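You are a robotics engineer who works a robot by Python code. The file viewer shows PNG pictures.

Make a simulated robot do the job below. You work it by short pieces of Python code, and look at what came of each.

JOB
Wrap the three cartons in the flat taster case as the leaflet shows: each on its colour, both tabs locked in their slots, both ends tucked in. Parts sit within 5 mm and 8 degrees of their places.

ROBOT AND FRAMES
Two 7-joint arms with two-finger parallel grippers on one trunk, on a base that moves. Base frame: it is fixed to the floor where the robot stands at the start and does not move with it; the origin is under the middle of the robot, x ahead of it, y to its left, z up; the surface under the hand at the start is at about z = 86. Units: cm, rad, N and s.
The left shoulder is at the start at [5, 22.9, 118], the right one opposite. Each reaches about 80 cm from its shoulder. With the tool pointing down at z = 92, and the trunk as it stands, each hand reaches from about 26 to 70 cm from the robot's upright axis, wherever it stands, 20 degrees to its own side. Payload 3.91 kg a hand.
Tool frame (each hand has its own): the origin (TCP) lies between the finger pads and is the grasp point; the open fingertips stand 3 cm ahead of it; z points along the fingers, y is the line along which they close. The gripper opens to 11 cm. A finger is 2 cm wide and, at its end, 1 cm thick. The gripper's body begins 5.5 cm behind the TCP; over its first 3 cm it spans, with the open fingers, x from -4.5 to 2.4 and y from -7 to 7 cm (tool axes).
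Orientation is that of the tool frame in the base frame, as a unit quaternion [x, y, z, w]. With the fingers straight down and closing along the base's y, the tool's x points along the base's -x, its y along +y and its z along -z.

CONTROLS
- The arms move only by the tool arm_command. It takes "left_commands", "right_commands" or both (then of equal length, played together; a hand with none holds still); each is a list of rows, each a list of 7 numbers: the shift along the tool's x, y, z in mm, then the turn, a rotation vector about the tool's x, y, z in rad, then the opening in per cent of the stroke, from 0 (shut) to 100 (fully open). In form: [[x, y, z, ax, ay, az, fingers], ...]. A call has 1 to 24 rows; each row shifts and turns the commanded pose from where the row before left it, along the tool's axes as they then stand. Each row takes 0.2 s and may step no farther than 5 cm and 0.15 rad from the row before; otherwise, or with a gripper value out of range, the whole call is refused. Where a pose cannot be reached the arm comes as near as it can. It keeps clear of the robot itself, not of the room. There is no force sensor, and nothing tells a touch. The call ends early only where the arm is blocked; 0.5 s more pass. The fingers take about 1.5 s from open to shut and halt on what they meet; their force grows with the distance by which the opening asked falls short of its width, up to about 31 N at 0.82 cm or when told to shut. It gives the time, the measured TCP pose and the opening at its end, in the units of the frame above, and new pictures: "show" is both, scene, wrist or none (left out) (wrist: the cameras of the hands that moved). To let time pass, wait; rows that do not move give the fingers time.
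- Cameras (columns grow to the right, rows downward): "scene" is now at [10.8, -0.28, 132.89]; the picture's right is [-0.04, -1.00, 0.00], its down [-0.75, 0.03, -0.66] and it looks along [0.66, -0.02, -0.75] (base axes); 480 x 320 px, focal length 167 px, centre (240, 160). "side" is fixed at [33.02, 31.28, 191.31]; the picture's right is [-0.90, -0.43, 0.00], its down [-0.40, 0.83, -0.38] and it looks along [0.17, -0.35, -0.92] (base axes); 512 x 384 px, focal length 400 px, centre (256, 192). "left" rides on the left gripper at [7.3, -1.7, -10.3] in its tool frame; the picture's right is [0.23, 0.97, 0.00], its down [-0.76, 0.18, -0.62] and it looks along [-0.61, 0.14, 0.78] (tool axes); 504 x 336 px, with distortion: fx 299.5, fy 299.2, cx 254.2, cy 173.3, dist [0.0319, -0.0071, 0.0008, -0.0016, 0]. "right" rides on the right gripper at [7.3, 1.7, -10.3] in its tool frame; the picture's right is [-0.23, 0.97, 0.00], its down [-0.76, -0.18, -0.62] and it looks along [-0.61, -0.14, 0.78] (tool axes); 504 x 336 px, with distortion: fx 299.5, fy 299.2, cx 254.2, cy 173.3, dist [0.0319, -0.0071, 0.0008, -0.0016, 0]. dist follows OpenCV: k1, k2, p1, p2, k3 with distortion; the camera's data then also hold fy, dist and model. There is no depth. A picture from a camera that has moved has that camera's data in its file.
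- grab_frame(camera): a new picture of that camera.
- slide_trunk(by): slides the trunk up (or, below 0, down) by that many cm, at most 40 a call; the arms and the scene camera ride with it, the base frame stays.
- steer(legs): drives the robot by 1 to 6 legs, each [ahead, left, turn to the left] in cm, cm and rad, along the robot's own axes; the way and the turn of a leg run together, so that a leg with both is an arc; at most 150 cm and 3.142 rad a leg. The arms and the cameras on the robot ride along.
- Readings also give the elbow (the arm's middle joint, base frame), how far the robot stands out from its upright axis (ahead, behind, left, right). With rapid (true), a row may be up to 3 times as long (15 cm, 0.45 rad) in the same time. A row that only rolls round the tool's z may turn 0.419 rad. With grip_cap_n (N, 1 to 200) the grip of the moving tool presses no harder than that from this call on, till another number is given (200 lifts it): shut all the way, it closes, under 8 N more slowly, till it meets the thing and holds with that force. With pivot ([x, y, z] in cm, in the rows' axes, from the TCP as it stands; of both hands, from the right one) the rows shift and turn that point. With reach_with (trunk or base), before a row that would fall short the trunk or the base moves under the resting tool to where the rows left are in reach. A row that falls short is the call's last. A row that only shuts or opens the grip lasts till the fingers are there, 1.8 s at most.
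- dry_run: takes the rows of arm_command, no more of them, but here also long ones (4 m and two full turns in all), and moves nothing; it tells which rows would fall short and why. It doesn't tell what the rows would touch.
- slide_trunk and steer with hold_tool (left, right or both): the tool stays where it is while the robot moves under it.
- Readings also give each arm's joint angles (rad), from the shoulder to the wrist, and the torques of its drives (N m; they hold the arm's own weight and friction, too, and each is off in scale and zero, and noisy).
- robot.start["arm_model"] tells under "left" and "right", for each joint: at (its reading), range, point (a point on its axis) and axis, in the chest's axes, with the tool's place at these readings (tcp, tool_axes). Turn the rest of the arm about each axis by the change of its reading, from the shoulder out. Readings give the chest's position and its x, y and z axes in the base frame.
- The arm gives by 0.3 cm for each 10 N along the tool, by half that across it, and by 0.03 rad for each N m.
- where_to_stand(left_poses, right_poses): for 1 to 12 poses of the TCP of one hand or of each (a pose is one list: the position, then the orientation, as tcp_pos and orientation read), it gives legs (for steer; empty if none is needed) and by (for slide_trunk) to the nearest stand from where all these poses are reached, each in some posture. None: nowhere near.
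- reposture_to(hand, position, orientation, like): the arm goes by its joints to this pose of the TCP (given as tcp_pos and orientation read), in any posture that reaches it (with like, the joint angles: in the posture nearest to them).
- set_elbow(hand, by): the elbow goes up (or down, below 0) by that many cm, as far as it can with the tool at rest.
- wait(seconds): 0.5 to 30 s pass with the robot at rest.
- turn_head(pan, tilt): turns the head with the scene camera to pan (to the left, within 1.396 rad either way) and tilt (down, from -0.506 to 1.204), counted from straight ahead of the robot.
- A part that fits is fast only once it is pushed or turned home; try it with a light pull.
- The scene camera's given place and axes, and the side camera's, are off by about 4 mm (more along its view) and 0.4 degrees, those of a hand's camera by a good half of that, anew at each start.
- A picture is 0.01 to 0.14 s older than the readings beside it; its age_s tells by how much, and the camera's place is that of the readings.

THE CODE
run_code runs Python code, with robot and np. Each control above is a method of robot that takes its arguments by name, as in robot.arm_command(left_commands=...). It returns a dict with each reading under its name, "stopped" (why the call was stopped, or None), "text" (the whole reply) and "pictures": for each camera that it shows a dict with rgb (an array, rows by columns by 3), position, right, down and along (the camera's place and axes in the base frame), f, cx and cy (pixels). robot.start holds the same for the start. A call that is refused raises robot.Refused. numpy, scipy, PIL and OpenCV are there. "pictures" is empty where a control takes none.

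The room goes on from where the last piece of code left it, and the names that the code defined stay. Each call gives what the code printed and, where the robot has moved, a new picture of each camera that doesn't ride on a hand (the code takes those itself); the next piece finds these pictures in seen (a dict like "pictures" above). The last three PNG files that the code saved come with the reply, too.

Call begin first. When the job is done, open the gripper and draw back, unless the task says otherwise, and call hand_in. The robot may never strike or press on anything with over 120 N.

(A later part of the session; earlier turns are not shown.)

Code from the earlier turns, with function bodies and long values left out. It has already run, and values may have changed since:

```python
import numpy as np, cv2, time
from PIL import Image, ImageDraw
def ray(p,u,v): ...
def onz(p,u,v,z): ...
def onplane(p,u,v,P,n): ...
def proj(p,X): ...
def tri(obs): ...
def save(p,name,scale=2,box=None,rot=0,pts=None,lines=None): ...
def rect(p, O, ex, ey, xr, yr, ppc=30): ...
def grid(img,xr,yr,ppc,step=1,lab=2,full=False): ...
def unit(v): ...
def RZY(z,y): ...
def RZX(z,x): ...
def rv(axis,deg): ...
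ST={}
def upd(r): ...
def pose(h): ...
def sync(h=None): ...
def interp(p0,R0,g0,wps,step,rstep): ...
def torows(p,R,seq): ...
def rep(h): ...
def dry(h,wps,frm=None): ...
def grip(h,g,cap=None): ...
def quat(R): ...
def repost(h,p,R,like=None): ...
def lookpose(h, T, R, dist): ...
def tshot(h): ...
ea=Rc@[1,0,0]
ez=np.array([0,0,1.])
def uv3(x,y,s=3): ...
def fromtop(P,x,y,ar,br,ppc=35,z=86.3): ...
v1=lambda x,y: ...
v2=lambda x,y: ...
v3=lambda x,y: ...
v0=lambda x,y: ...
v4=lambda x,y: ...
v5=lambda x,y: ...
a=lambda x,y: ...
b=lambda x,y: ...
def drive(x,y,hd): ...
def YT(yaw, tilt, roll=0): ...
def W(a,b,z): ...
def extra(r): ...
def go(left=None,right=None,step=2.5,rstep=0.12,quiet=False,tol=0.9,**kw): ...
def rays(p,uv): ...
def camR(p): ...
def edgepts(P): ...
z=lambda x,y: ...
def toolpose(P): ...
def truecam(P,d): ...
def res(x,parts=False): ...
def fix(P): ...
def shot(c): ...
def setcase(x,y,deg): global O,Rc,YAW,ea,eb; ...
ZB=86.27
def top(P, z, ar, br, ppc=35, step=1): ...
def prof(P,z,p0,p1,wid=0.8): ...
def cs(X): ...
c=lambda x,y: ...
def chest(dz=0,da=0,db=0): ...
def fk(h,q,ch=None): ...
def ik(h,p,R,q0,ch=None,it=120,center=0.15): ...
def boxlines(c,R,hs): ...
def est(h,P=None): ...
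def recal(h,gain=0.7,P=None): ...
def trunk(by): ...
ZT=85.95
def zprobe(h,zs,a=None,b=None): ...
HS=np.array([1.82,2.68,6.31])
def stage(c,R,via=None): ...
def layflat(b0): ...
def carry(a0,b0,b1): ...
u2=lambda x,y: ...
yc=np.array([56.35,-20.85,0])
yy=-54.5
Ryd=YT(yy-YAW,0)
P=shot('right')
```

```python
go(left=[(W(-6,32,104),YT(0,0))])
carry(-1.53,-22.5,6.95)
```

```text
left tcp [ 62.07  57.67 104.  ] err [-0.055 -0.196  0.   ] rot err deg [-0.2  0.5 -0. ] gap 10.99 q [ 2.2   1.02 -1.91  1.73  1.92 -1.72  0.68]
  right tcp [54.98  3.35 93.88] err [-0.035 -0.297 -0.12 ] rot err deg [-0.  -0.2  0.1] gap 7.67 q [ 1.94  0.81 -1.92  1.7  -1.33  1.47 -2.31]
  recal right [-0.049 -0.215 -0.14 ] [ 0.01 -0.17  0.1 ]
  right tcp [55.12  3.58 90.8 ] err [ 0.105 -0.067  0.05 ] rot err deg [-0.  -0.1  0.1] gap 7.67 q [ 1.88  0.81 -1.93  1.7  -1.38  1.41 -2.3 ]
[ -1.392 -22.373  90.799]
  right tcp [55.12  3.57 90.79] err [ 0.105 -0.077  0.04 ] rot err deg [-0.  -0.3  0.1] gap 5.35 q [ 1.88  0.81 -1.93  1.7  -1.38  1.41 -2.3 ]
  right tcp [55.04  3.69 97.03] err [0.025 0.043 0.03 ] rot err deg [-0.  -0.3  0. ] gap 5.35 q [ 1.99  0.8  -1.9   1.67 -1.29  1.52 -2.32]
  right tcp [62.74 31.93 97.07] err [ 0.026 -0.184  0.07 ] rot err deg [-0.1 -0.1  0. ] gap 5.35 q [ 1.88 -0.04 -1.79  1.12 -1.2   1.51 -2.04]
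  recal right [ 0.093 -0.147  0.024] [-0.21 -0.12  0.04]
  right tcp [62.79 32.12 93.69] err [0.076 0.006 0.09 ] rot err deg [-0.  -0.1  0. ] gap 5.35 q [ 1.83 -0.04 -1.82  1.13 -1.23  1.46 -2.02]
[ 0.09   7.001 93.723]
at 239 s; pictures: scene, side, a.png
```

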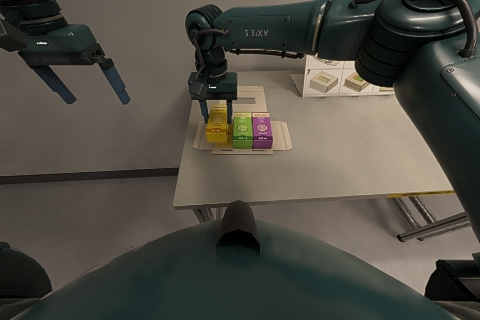

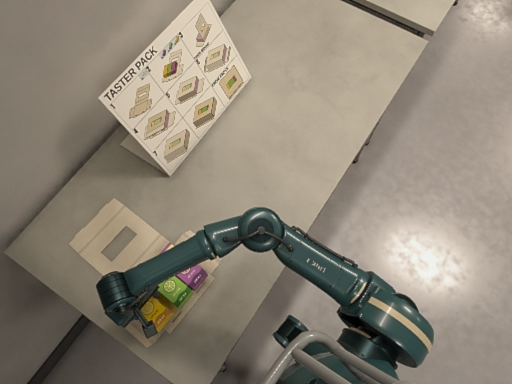

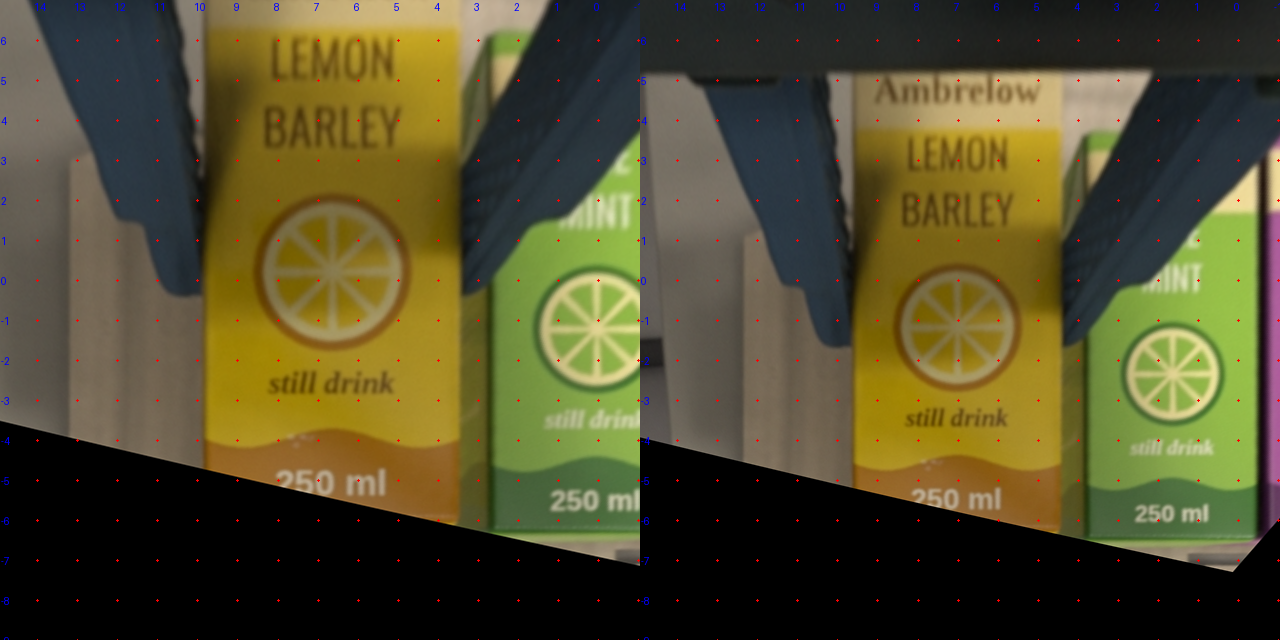

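```python
go(right=[(W(-0.03,6.95,91.6),None)],step=0.7)
zprobe('right',[91.3,91.1,90.9])
grip('right',54)
go(right=[(W(0,6.95,96),None)],step=1)
go(right=[(W(0,11.6,97),YT(-90,0),65)])
P=shot('right');recal('right',0.6,P)
go(right=[(W(0,11.6,90.2),None)],step=1.5)
go(right=[(W(0,10.9,90.2),None),(W(0,9.3,90.2),None)],step=0.2)
P=shot('right');print(cs(est('right',P)[0]))
go(right=[(W(0,10.5,90.2),None),(W(0,10.5,97),None),(W(-2,0,105),YT(0,-12),100)],step=2)
P=shot('right');recal('right',0.5,P)
top(P,ZB+3.65,(-9,9),(-11,11),45).save('a.png');top(P,ZB,(-9,9),(-15,15),35).save('b.png')
```

```text
right tcp [62.6  32.21 91.65] err [-0.085  0.09   0.05 ] rot err deg [ 0.1 -0.2  0. ] gap 5.35 q [ 1.81 -0.04 -1.85  1.15 -1.24  1.41 -2.01]
cmd 91.3 cam 91.19 tcp 91.41 tq [15.87, 1.66, 5.29, -2.11, -0.01, 0.0, 0.1]
cmd 91.1 cam 91.11 tcp 91.08 tq [15.5, 1.93, 5.11, -2.45, -0.02, -0.08, 0.04]
cmd 90.9 cam 91.0 tcp 91.16 tq [13.91, 2.16, 4.68, -2.03, 0.12, 0.06, 0.01]
  right tcp [62.8  32.27 90.97] err [0.115 0.15  0.07 ] rot err deg [ 0.2 -0.2  0. ] gap 5.93 q [ 1.8  -0.04 -1.86  1.15 -1.24  1.4  -2.01]
  right tcp [62.62 32.24 95.98] err [-0.094  0.126 -0.02 ] rot err deg [ 0.2 -0.2  0. ] gap 5.93 q [ 1.87 -0.04 -1.8   1.12 -1.2   1.49 -2.03]
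  right tcp [63.73 36.75 97.  ] err [0.037 0.09  0.   ] rot err deg [0.3 0.2 0.1] gap 7.14 q [ 1.92 -0.22 -1.92  0.9  -1.03  1.48 -0.53]
  recal right [ 0.004  0.054 -0.021] [0.19 0.2  0.18]
  right tcp [63.77 36.72 90.31] err [0.077 0.06  0.11 ] rot err deg [0.1 0.2 0. ] gap 7.14 q [ 1.84 -0.23 -2.01  0.94 -1.05  1.35 -0.52]
  right tcp [63.28 34.46 90.24] err [0.071 0.049 0.04 ] rot err deg [ 0.1  0.2 -0. ] gap 7.15 q [ 1.86 -0.15 -2.01  1.05 -1.06  1.32 -0.5 ]
[ 0.073  9.409 90.189]
  right tcp [ 59.29  25.7  105.15] err [-0.005 -0.041  0.15 ] rot err deg [-0.2 -0.1  0.1] gap 10.94 q [ 1.94  0.12 -1.66  1.11 -1.04  1.81 -2.11]
  recal right [0.017 0.013 0.099] [-0.2   0.01 -0.01]
at 256 s; pictures: scene, side, a.png, b.png
```

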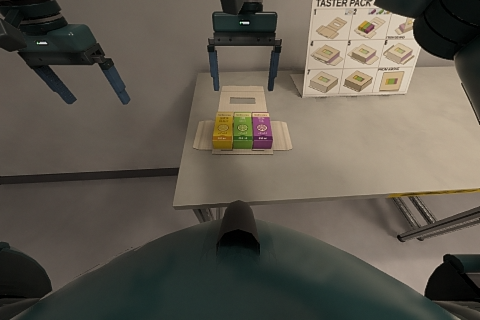

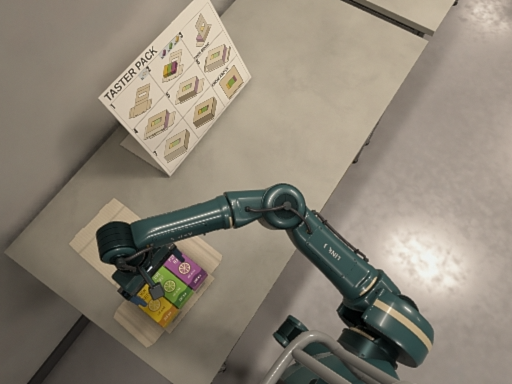

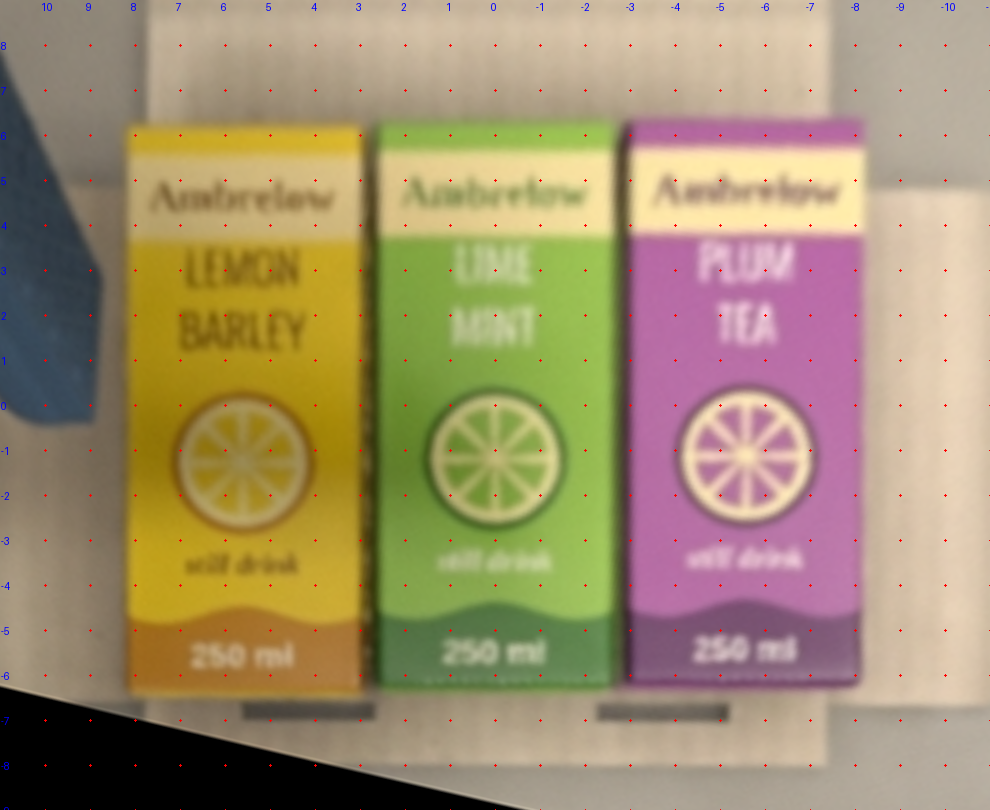

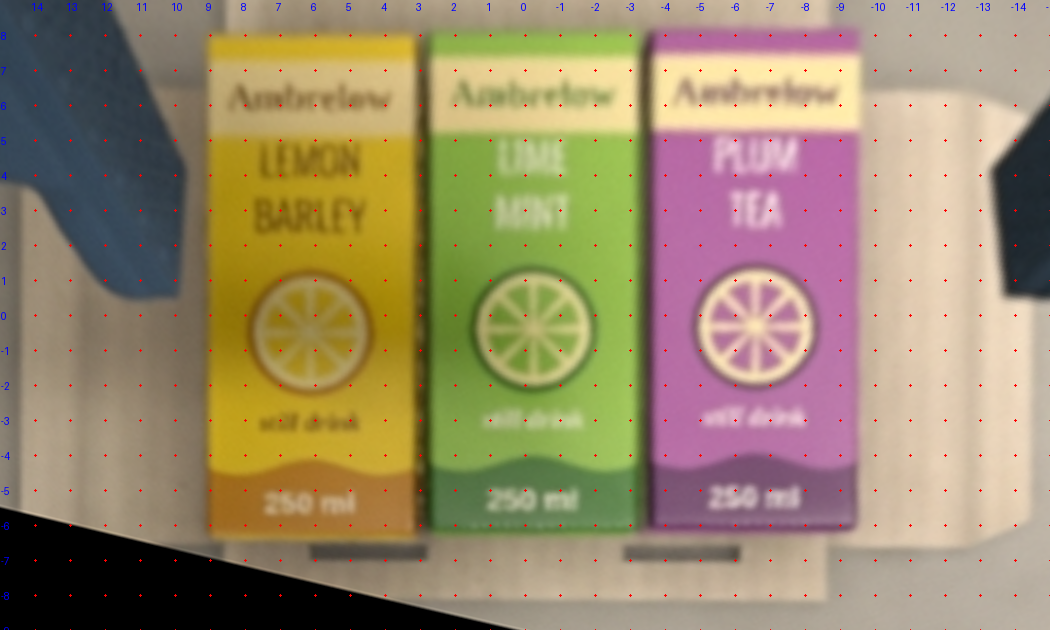

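```python
dry('left',[(W(0,28,102),YT(-60,20)),(W(8,24,95),YT(-90,68))])
dry('left',[(W(0,28,102),YT(-60,20)),(W(8,24,95),YT(-90,68)),(W(14,14,94),YT(-85,68)),(W(14,6,94),YT(-85,68)),(W(8,6,99),YT(-90,60)),(W(0,6,98),YT(-90,50)),(W(-4,6,93),YT(-90,45))])
dry('right',[(W(16,-6.7,96),YT(0,20)),(W(17.3,-6.7,88.9),YT(0,20)),(W(10,-6.7,97),YT(0,60))])
print(cs(np.array(ST['chest position'])))
```

```text
every row is in reach
every row is in reach
every row is in reach
[-49.864   0.641 108.09 ]
at 256 s; pictures: scene, side
```

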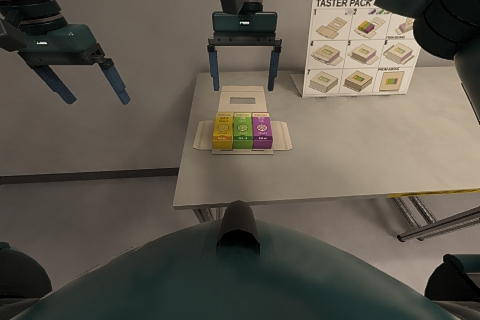

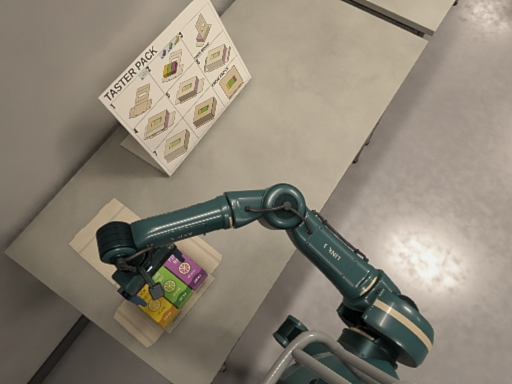

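```python
go(left=[(W(0,28,102),YT(-60,20)),(W(12,22,93),YT(-90,60))],right=[(W(10,-6.7,100),YT(0,20),55),(W(16.3,-6.67,93),YT(0,20))])
PL=shot('left');recal('left',0.8,PL);PR=shot('right');recal('right',0.6,PR)
save(PL,'a.png',3,rot=180);top(PR,ZB,(10,31),(-14,8),40).save('b.png')
```

```text
left tcp [77.45 44.09 92.81] err [-0.165 -0.209 -0.19 ] rot err deg [-0.2  0.4 -0.4] gap 10.99 q [ 1.41  0.57 -1.4   0.67  2.48 -1.48 -1.58]
  right tcp [75.64 15.48 92.91] err [-0.139  0.114 -0.09 ] rot err deg [ 0.1 -0.  -0.1] gap 6.0 q [ 1.73  0.16 -1.83  0.92 -1.54  1.23 -2.36]
  recal left [-0.207 -0.201 -0.132] [-0.13  0.33 -0.34]
  recal right [-0.182  0.035 -0.111] [ 0.02 -0.1  -0.04]
at 260 s; pictures: scene, side, a.png, b.png
```

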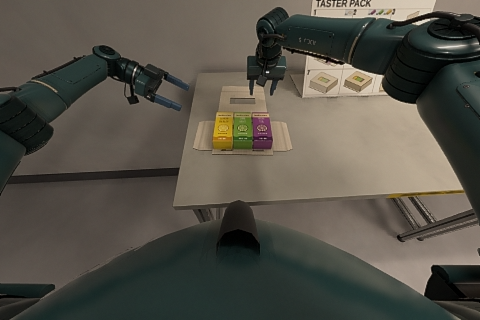

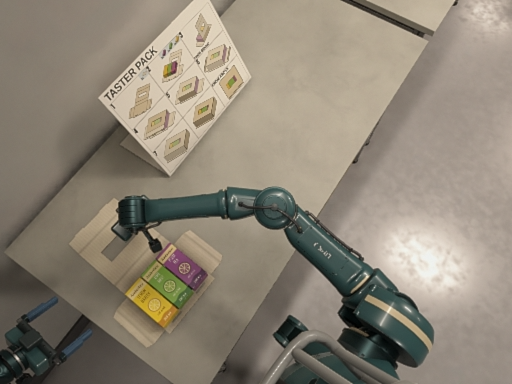

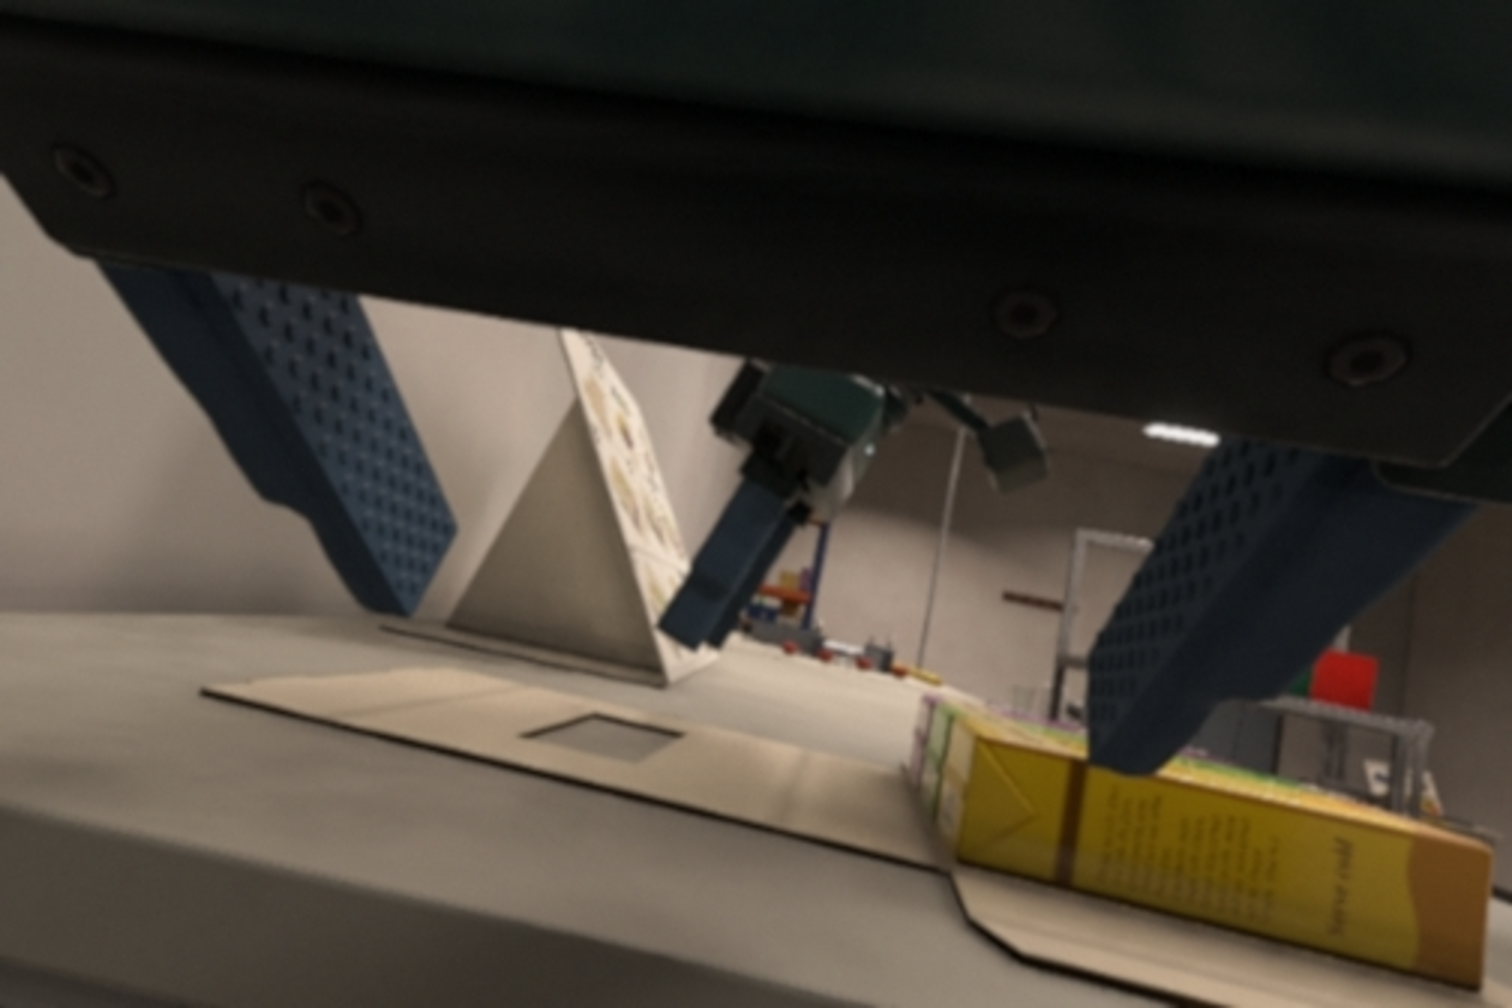

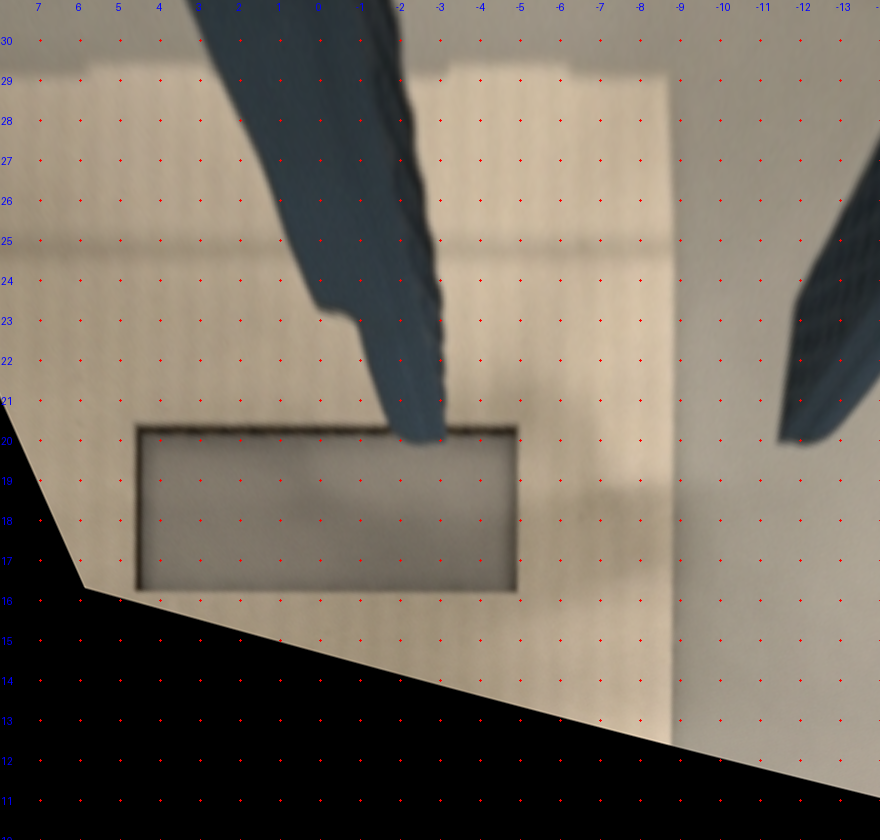

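```python
def side(P,b,ar,zr,ppc=45):
    img=rect(P,W(0,b,0),ea,-ez,ar,(-zr[1],-zr[0]),ppc)
    im=Image.fromarray(img);d=ImageDraw.Draw(im)
    for a in np.arange(np.ceil(ar[0]),ar[1]):
        X=(a-ar[0])*ppc
        for z in np.arange(np.ceil(zr[0]),zr[1]):
            Y=(zr[1]-z)*ppc;d.line([X-1,Y,X+1,Y],fill=(255,0,0));d.line([X,Y-1,X,Y+1],fill=(255,0,0))
        d.text((X-4,1),'%g'%a,fill=(0,255,255))
    for z in np.arange(np.ceil(zr[0]),zr[1]): d.text((1,(zr[1]-z)*ppc-5),'%g'%z,fill=(0,255,255))
    return im
def bright(im,g=0.6): return Image.fromarray((255*(np.asarray(im)/255.)**g).astype(np.uint8))
bright(side(PL,8.6,(2,31),(84,92),45)).save('c.png')
Rp_=YT(0,18)
go(right=[(W(17.2,-6.75,90.0),Rp_,50)],step=1)
P=zprobe('right',[89.6,89.35,89.2,89.05,88.9])
PL=shot('left');bright(side(PL,-4.2,(8,28),(84,94),55)).save('a.png');save(P,'b.png',2,rot=180)
```

```text
right tcp [76.65 14.99 90.14] err [ 0.008 -0.108  0.14 ] rot err deg [ 0.  -0.1  0.1] gap 5.52 q [ 1.66  0.1  -1.83  0.76 -1.52  1.22 -2.46]
cmd 89.6 cam 89.49 tcp 89.54 tq [17.24, 0.48, 3.16, -1.58, -0.27, -0.3, 0.09]
cmd 89.35 cam 89.29 tcp 89.37 tq [17.27, 1.21, 3.44, -1.45, -0.21, -0.25, 0.08]
cmd 89.2 cam 89.22 tcp 89.22 tq [17.16, 0.59, 3.6, -1.8, -0.25, -0.28, 0.04]
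cmd 89.05 cam 89.15 tcp 89.09 tq [17.41, 0.45, 3.32, -1.46, -0.24, -0.21, 0.09]
cmd 88.9 cam 89.15 tcp 89.08 tq [14.98, 0.29, 2.58, -0.87, -0.1, -0.2, 0.1]
at 263 s; pictures: scene, side, c.png, a.png, b.png
```

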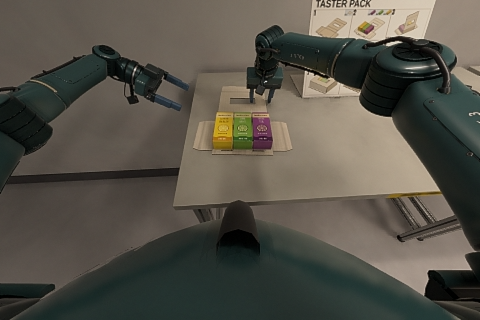

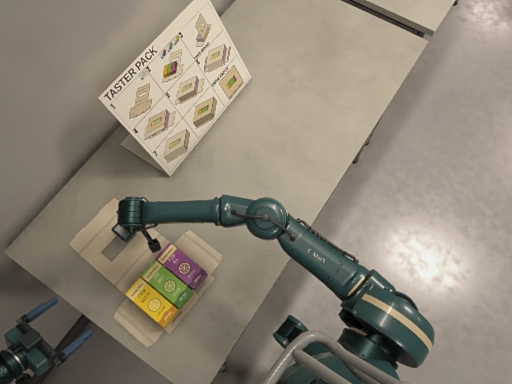

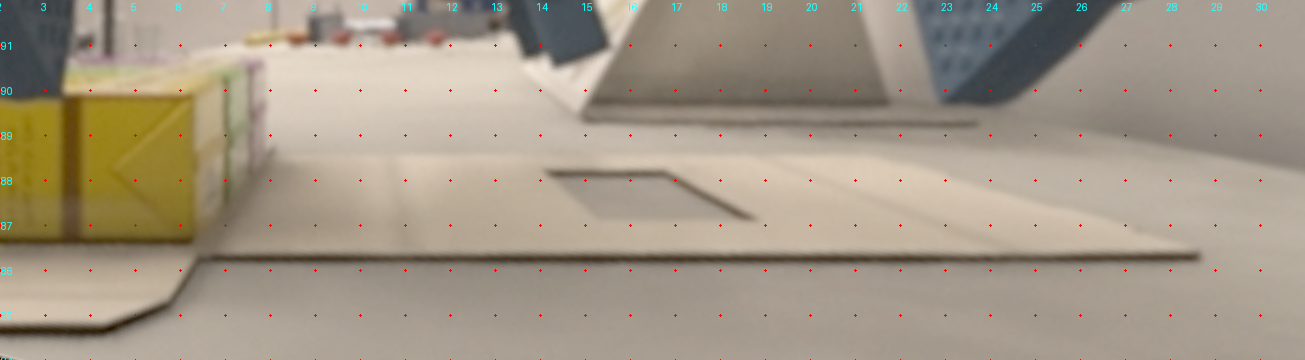

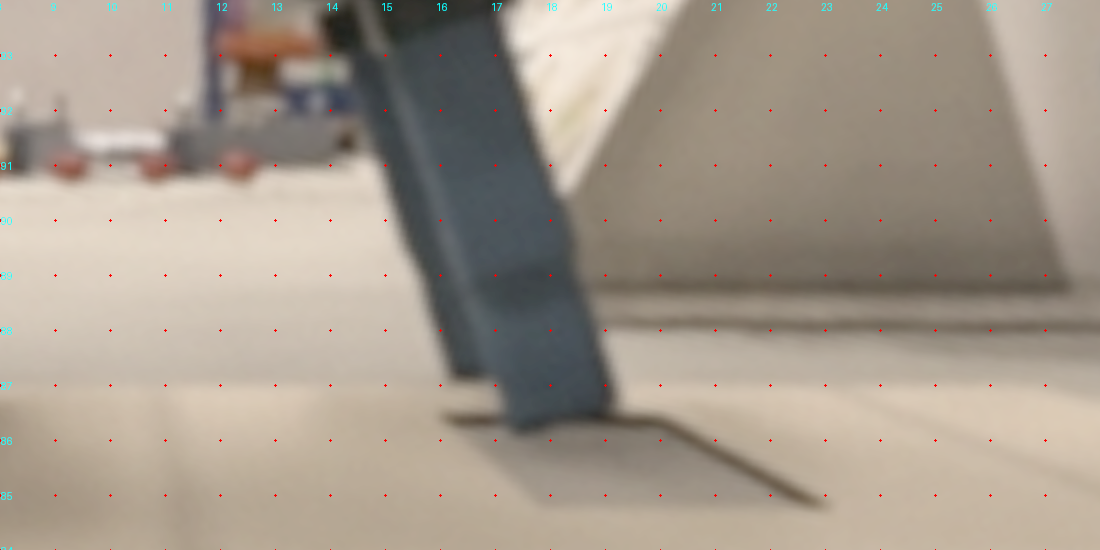

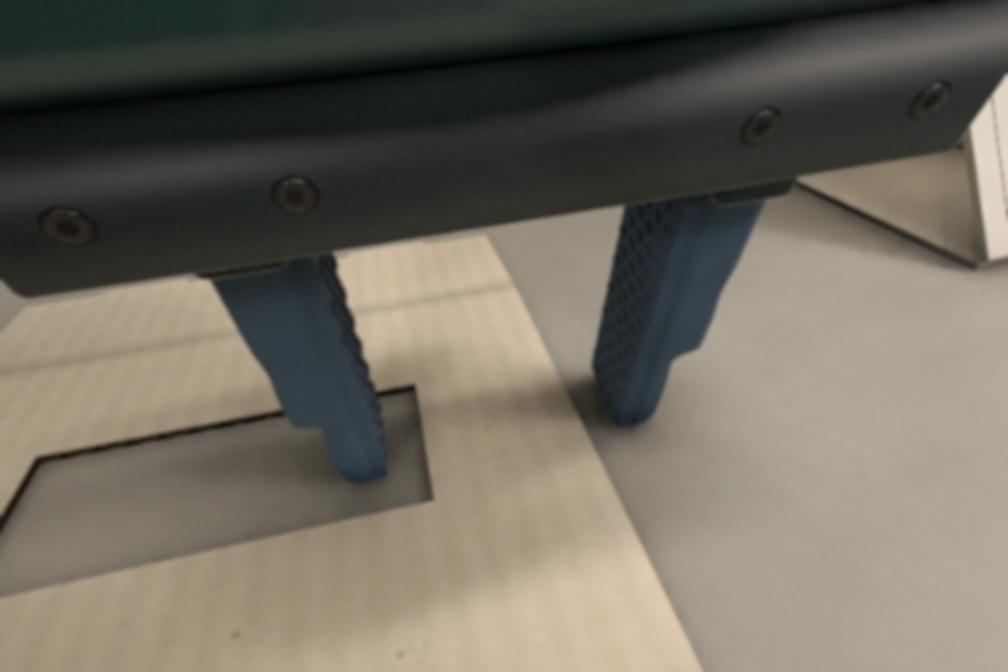

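```python
go(right=[(W(17.2,-6.75,89.02),None)],quiet=True)
grip('right',0,cap=12)
print(ST['right_finger_gap'])
H1=np.array([6.7,86.15])
def rot2(p,c,deg):
    t=np.radians(deg);d=np.array(p)-c;return c+np.array([d[0]*np.cos(t)-d[1]*np.sin(t),d[0]*np.sin(t)+d[1]*np.cos(t)])
C0=np.array([17.55,86.25])   # pinch point on the strip
Ct=Rp_.T@(W(C0[0],-6.75,C0[1])-W(17.2,-6.75,89.02));print(Ct)
def lidpose(th,tilt):
    c=rot2(C0,H1,th);R=YT(0,tilt);return (W(c[0],-6.75,c[1])-R@Ct,R)
go(right=[lidpose(t,18+t*0.4) for t in (2,4,6,8,10,12)])
print(ST['right_joint torques'])
PL=shot('left');bright(side(PL,8.6,(2,31),(84,98),42)).save('a.png');save(shot('right'),'b.png',2,rot=180)
```

```text
right tcp [76.7  15.05 89.08] err [ 0.058 -0.048  0.06 ] rot err deg [0.1 0.1 0.1] gap 3.77 q [ 1.65  0.09 -1.83  0.75 -1.53  1.21 -2.45]
3.77
[0.523 0.    2.743]
  right tcp [76.18 15.24 91.22] err [ 0.015  0.039 -0.015] rot err deg [-0.1 -0.  -0. ] gap 3.73 q [ 1.71  0.16 -1.85  0.94 -1.6   1.16 -2.33]
[17.53, 0.69, 4.81, -2.53, -0.35, -0.4, 0.05]
at 267 s; pictures: scene, side, a.png, b.png
```

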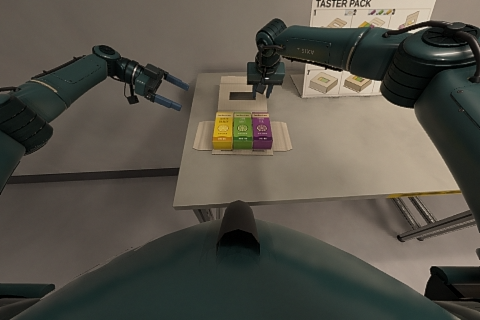

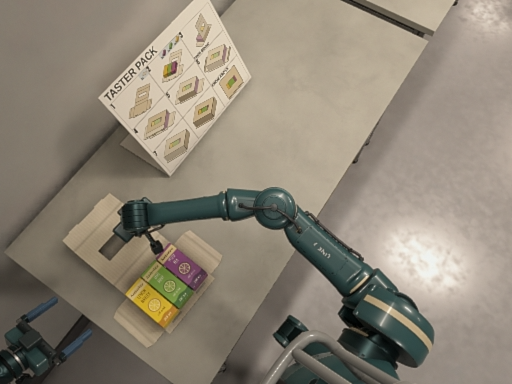

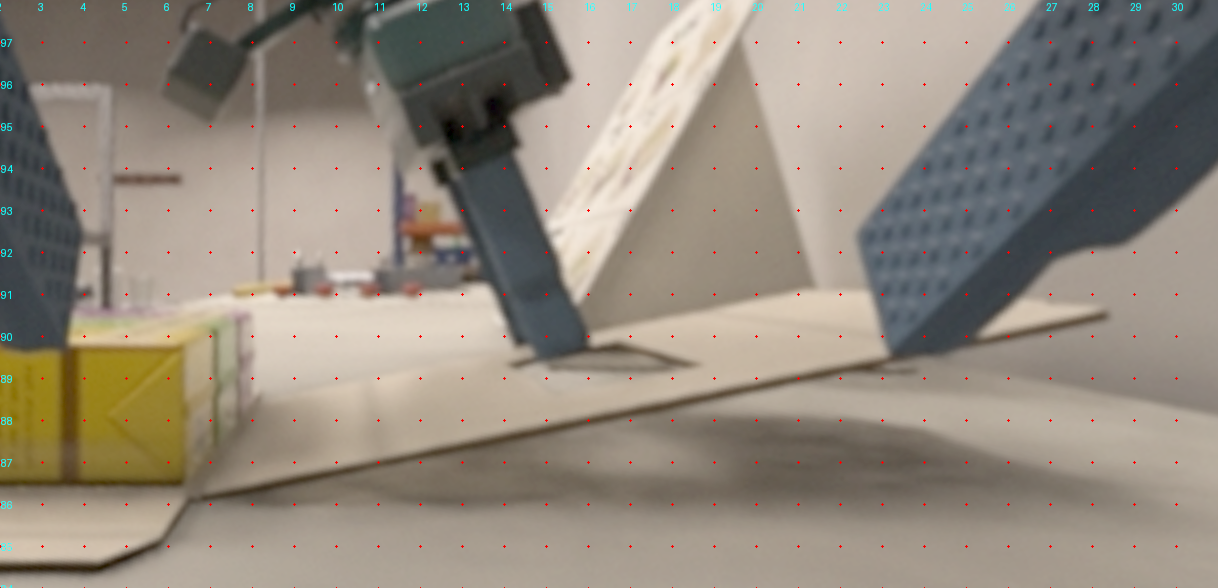

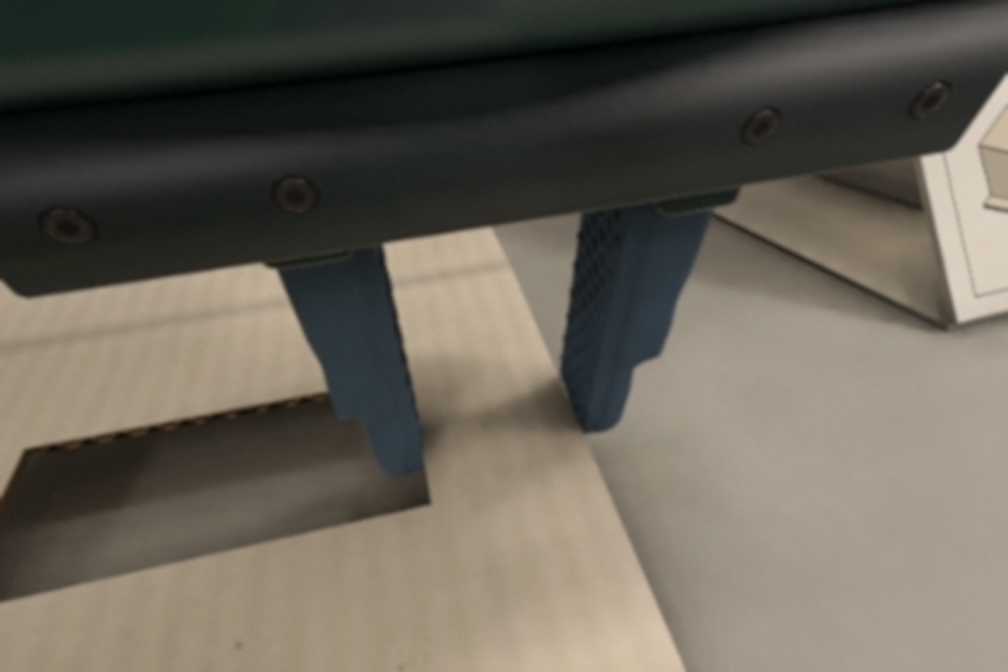

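```python
tl=lambda t:np.interp(t,[12,30,65],[22.8,33,62])
go(right=[lidpose(t,tl(t)) for t in np.arange(14.5,30,2.5)]+[lidpose(30,33)])
print(ST['right_joint torques'])
go(right=[lidpose(t,tl(t)) for t in np.arange(32.5,50.1,2.5)])
print(ST['right_joint torques'])
PL=shot('left');bright(side(PL,8.6,(2,31),(84,102),42)).save('a.png');save(shot('right'),'b.png',2,rot=180)
```

```text
right tcp [74.65 15.49 94.34] err [ 0.167 -0.074  0.093] rot err deg [ 0.   0.  -0.1] gap 2.22 q [ 1.84  0.27 -1.94  1.24 -1.74  1.06 -2.06]
[16.16, 1.24, 5.23, -2.02, -0.4, -0.27, 0.07]
  right tcp [71.6  16.18 96.72] err [ 0.189 -0.046  0.017] rot err deg [0.  0.1 0. ] gap 0.0 q [ 1.93  0.38 -2.02  1.62 -2.16  1.03 -1.62]
[14.77, 0.45, 5.58, -2.55, -0.54, -0.01, 0.03]
at 272 s; pictures: scene, side, a.png, b.png
```

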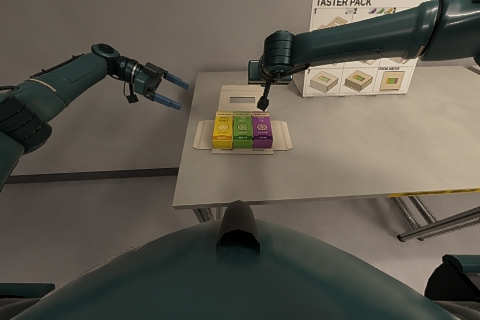

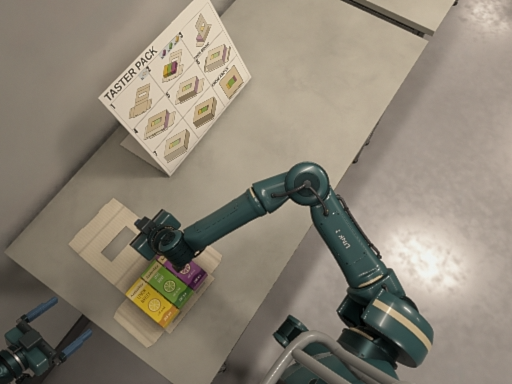

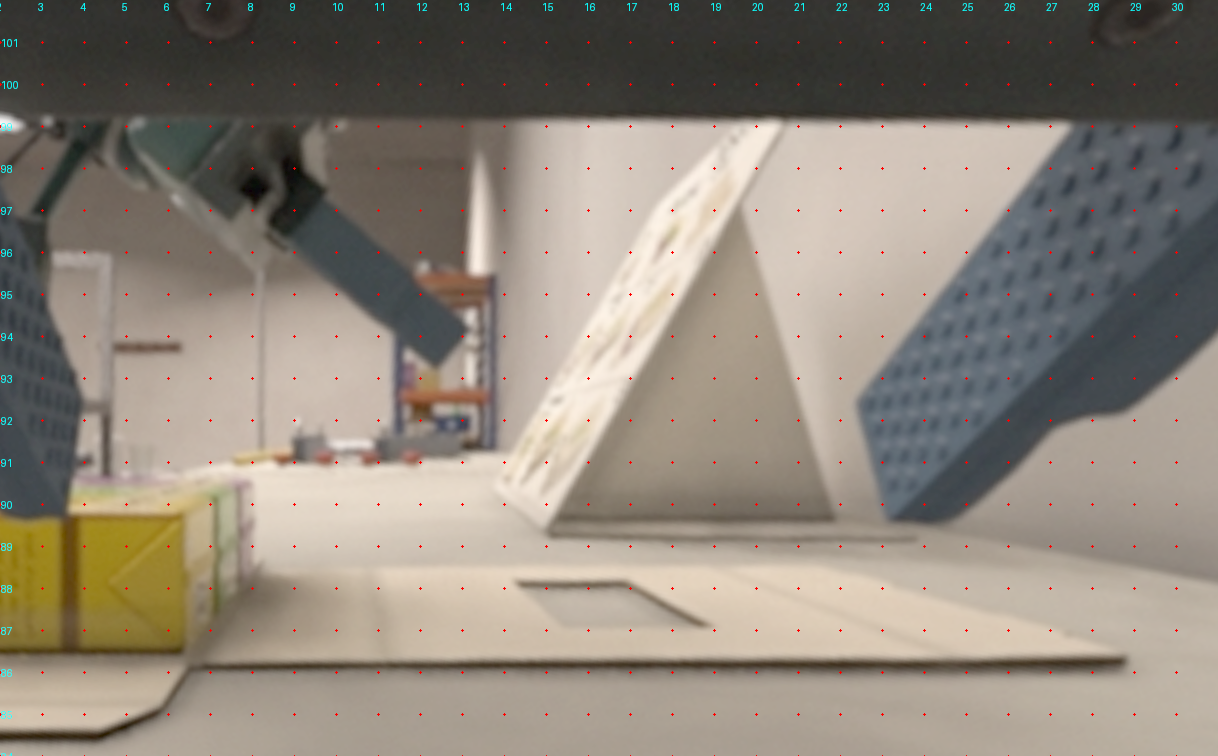

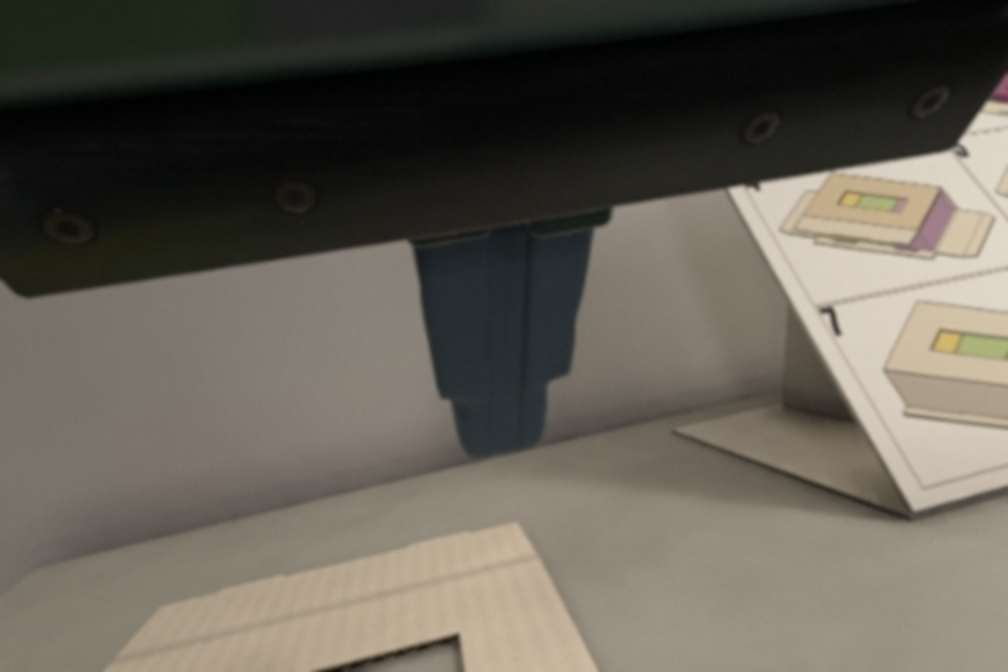

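```python
Rp_=YT(0,15)
go(right=[(W(14,-6.75,96),YT(0,30),50),(W(17.1,-6.75,91),Rp_)],left=[(W(13,22,93),YT(-85,60),0)]*1)
PR=shot('right');recal('right',0.5,PR)
top(PR,ZB,(10,31),(-14,8),40).save('b.png')
go(right=[(W(17.1,-6.75,89.6),Rp_)],step=0.5)
P=zprobe('right',[89.35,89.2,89.1,89.0,88.9])
```

```text
left tcp [78.79 44.05 92.97] err [ 0.198 -0.038 -0.03 ] rot err deg [-0.  0.  0.] gap 0.01 q [ 1.41  0.6  -1.39  0.72  2.46 -1.38 -1.51]
  right tcp [76.62 15.19 91.14] err [0.076 0.071 0.14 ] rot err deg [0.1 0.1 0.1] gap 5.52 q [ 1.69  0.04 -1.84  0.65 -1.43  1.29 -2.53]
  recal right [0.015 0.103 0.091] [0.11 0.08 0.14]
  right tcp [76.5  15.02 89.69] err [-0.044 -0.099  0.09 ] rot err deg [-0.  -0.   0.1] gap 5.52 q [ 1.66  0.05 -1.85  0.66 -1.44  1.26 -2.53]
cmd 89.35 cam 89.47 tcp 89.4 tq [17.17, 0.62, 3.13, -1.93, -0.11, -0.24, -0.01]
cmd 89.2 cam 89.27 tcp 89.27 tq [17.39, 0.82, 2.8, -1.48, -0.11, -0.22, 0.03]
cmd 89.1 cam 89.15 tcp 89.09 tq [17.46, 1.41, 2.72, -1.45, -0.18, -0.12, 0.1]
cmd 89.0 cam 89.15 tcp 89.09 tq [16.03, 0.6, 2.72, -1.72, -0.15, -0.27, 0.1]
cmd 88.9 cam 89.15 tcp 89.09 tq [13.67, 0.89, 2.28, -1.02, -0.06, -0.12, 0.09]
at 277 s; pictures: scene, side, b.png
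```

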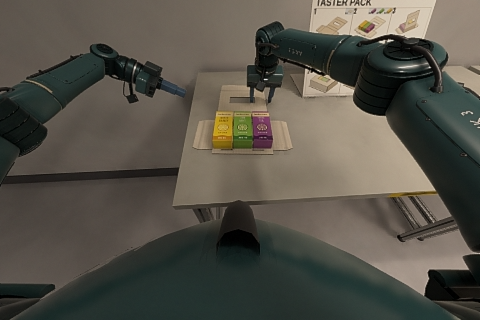

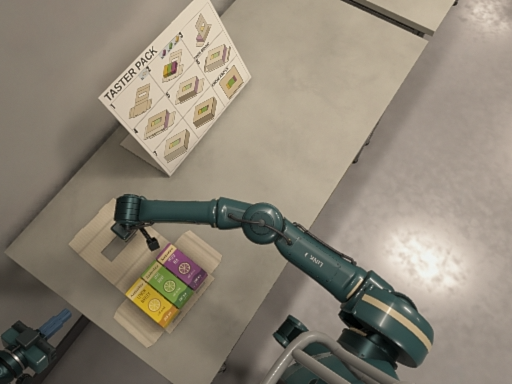

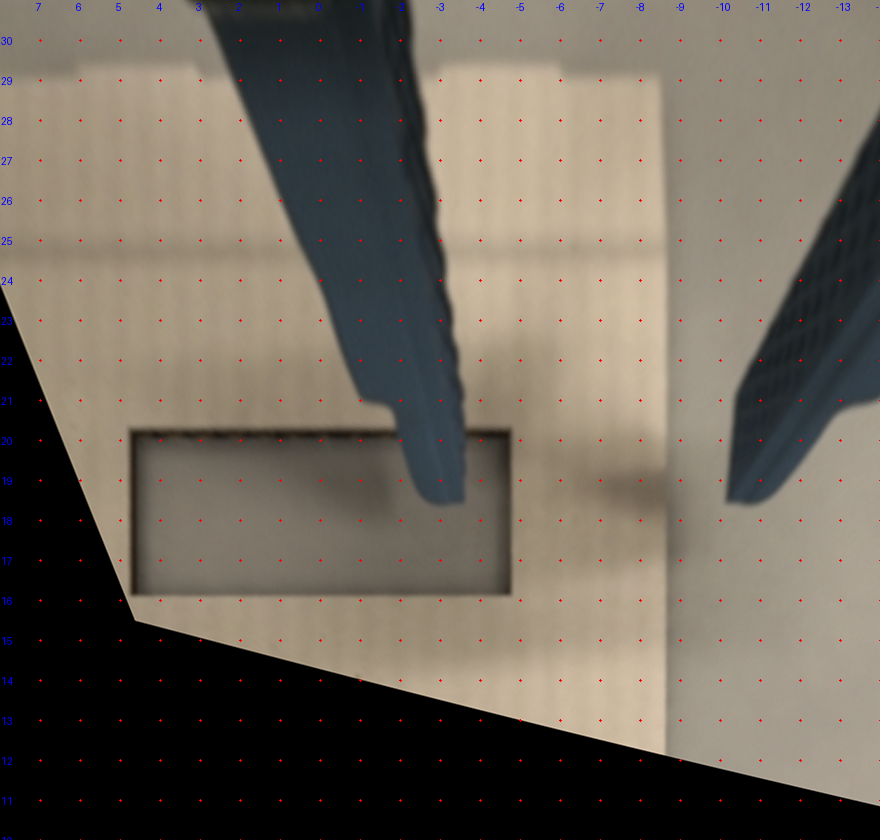

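```python
go(right=[(W(17.1,-6.72,89.01),None)],quiet=True)
grip('right',0,cap=8)
T0=np.array([17.1,89.05])
def lidpose(th):
    c=rot2(T0,H1,th);return (W(c[0],-6.72,c[1]),YT(0,15+th))
th=0
for t1 in (14,24,32):
    go(right=[lidpose(t) for t in np.arange(th+2,t1+.1,2)]);th=t1
    print(th,ST['right_joint torques'])
    if ST['right_finger_gap']<3.4: break
PL=shot('left');bright(side(PL,8.6,(2,31),(84,100),42)).save('a.png');save(shot('right'),'b.png',2,rot=180)
```

```text
right tcp [76.59 15.1  89.09] err [ 0.039 -0.049  0.08 ] rot err deg [0.1 0.1 0.1] gap 3.81 q [ 1.66  0.04 -1.85  0.65 -1.45  1.25 -2.53]
  right tcp [75.62 15.31 91.6 ] err [ 0.057 -0.052  0.12 ] rot err deg [-0.1 -0.3 -0.1] gap 3.81 q [ 1.78  0.22 -1.96  1.12 -1.67  1.04 -2.15]
14 [16.61, 1.47, 4.54, -2.97, -0.46, 0.01, -0.01]
  right tcp [74.71 15.63 93.14] err [0.191 0.043 0.111] rot err deg [ 0.1 -0.  -0.1] gap 3.81 q [ 1.84  0.28 -2.02  1.34 -1.89  0.97 -1.89]
24 [17.03, 1.31, 6.01, -2.69, -0.55, -0.29, 0.0]
  right tcp [73.62 15.92 94.12] err [ 0.116  0.115 -0.   ] rot err deg [-0.  -0.3 -0.2] gap 3.81 q [ 1.9   0.32 -2.08  1.49 -2.1   0.95 -1.66]
32 [16.08, 1.28, 5.76, -2.06, -0.55, 0.07, 0.13]
at 283 s; pictures: scene, side, a.png, b.png
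```

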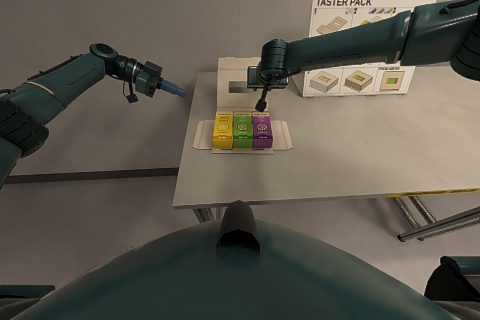

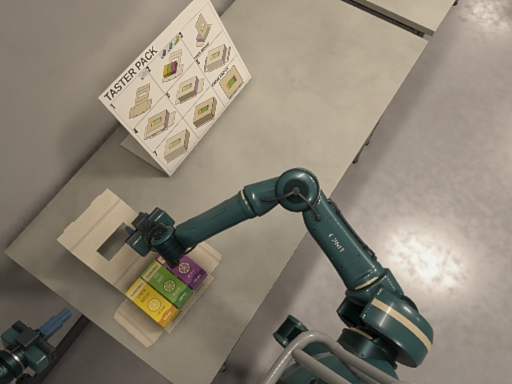

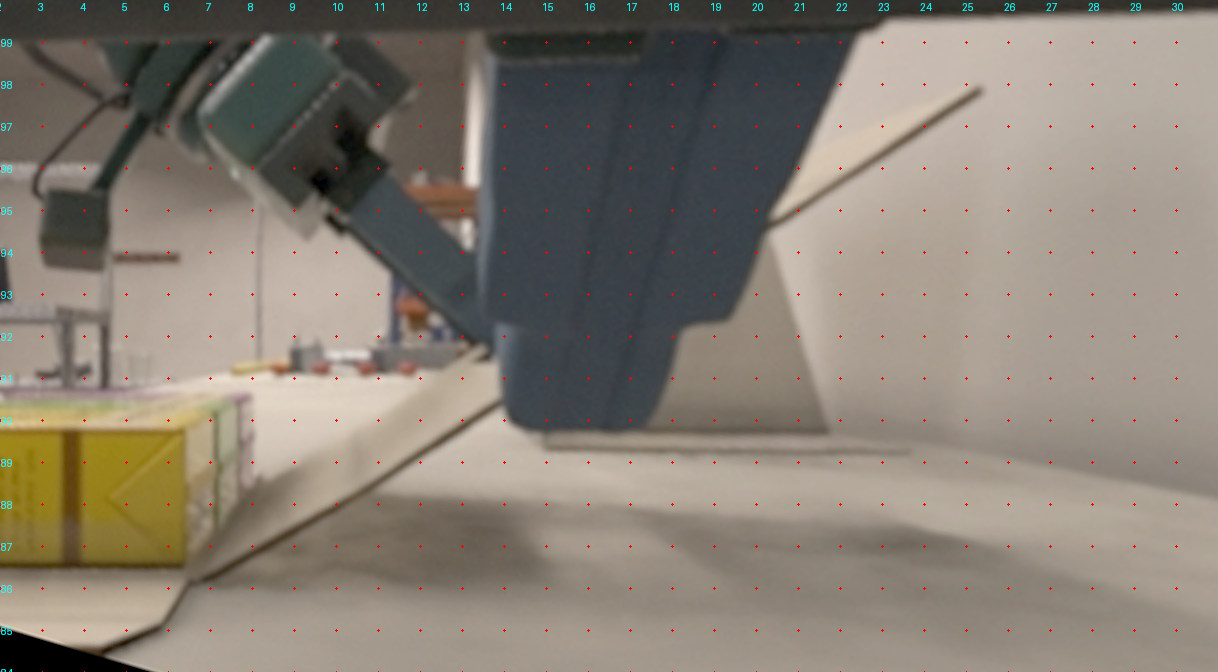

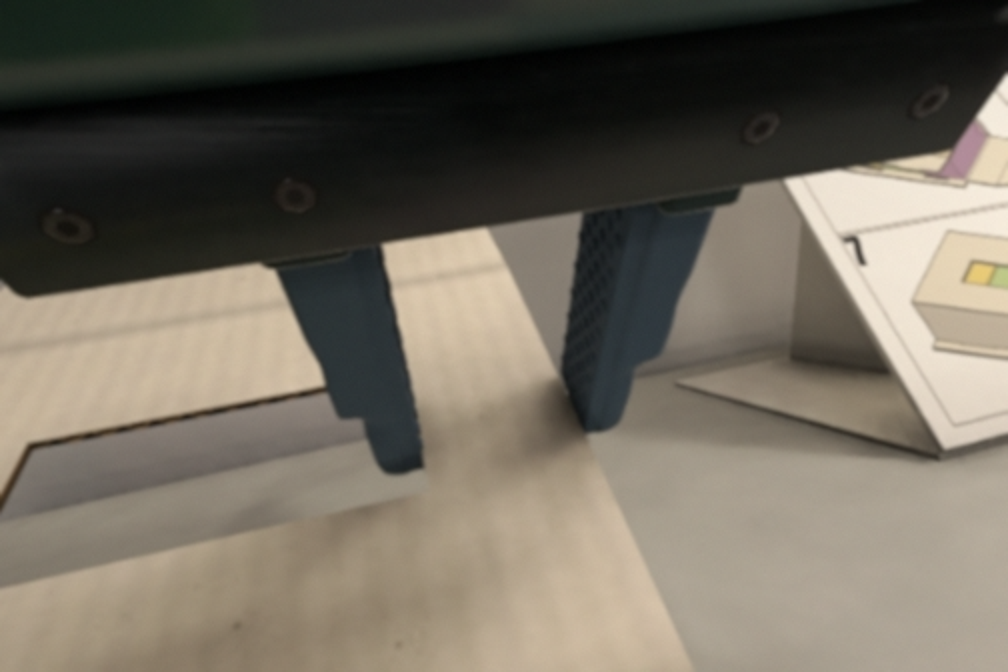

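```python
recal('left',0.6,PL)
RK=YT(-80,56)
go(left=[(W(16.2,15,90.4),RK),(W(17.5,8.6,90.0),RK)],step=1.5)
PL=shot('left');save(PL,'a.png',2,rot=180);print(ST['right_finger_gap'],ST['left_joint torques'])
```

```text
recal left [ 0.099 -0.143 -0.028] [ 0.02 -0.02  0.24]
  left tcp [80.1  30.17 90.01] err [-0.069  0.129  0.01 ] rot err deg [-0.1  0.2 -0.1] gap 0.01 q [ 1.4   0.26 -1.38  0.53  2.32 -1.18 -1.38]
3.81 [12.69, 1.67, 4.04, 1.0, 0.83, 0.13, 0.01]
at 286 s; pictures: scene, side, a.png
```

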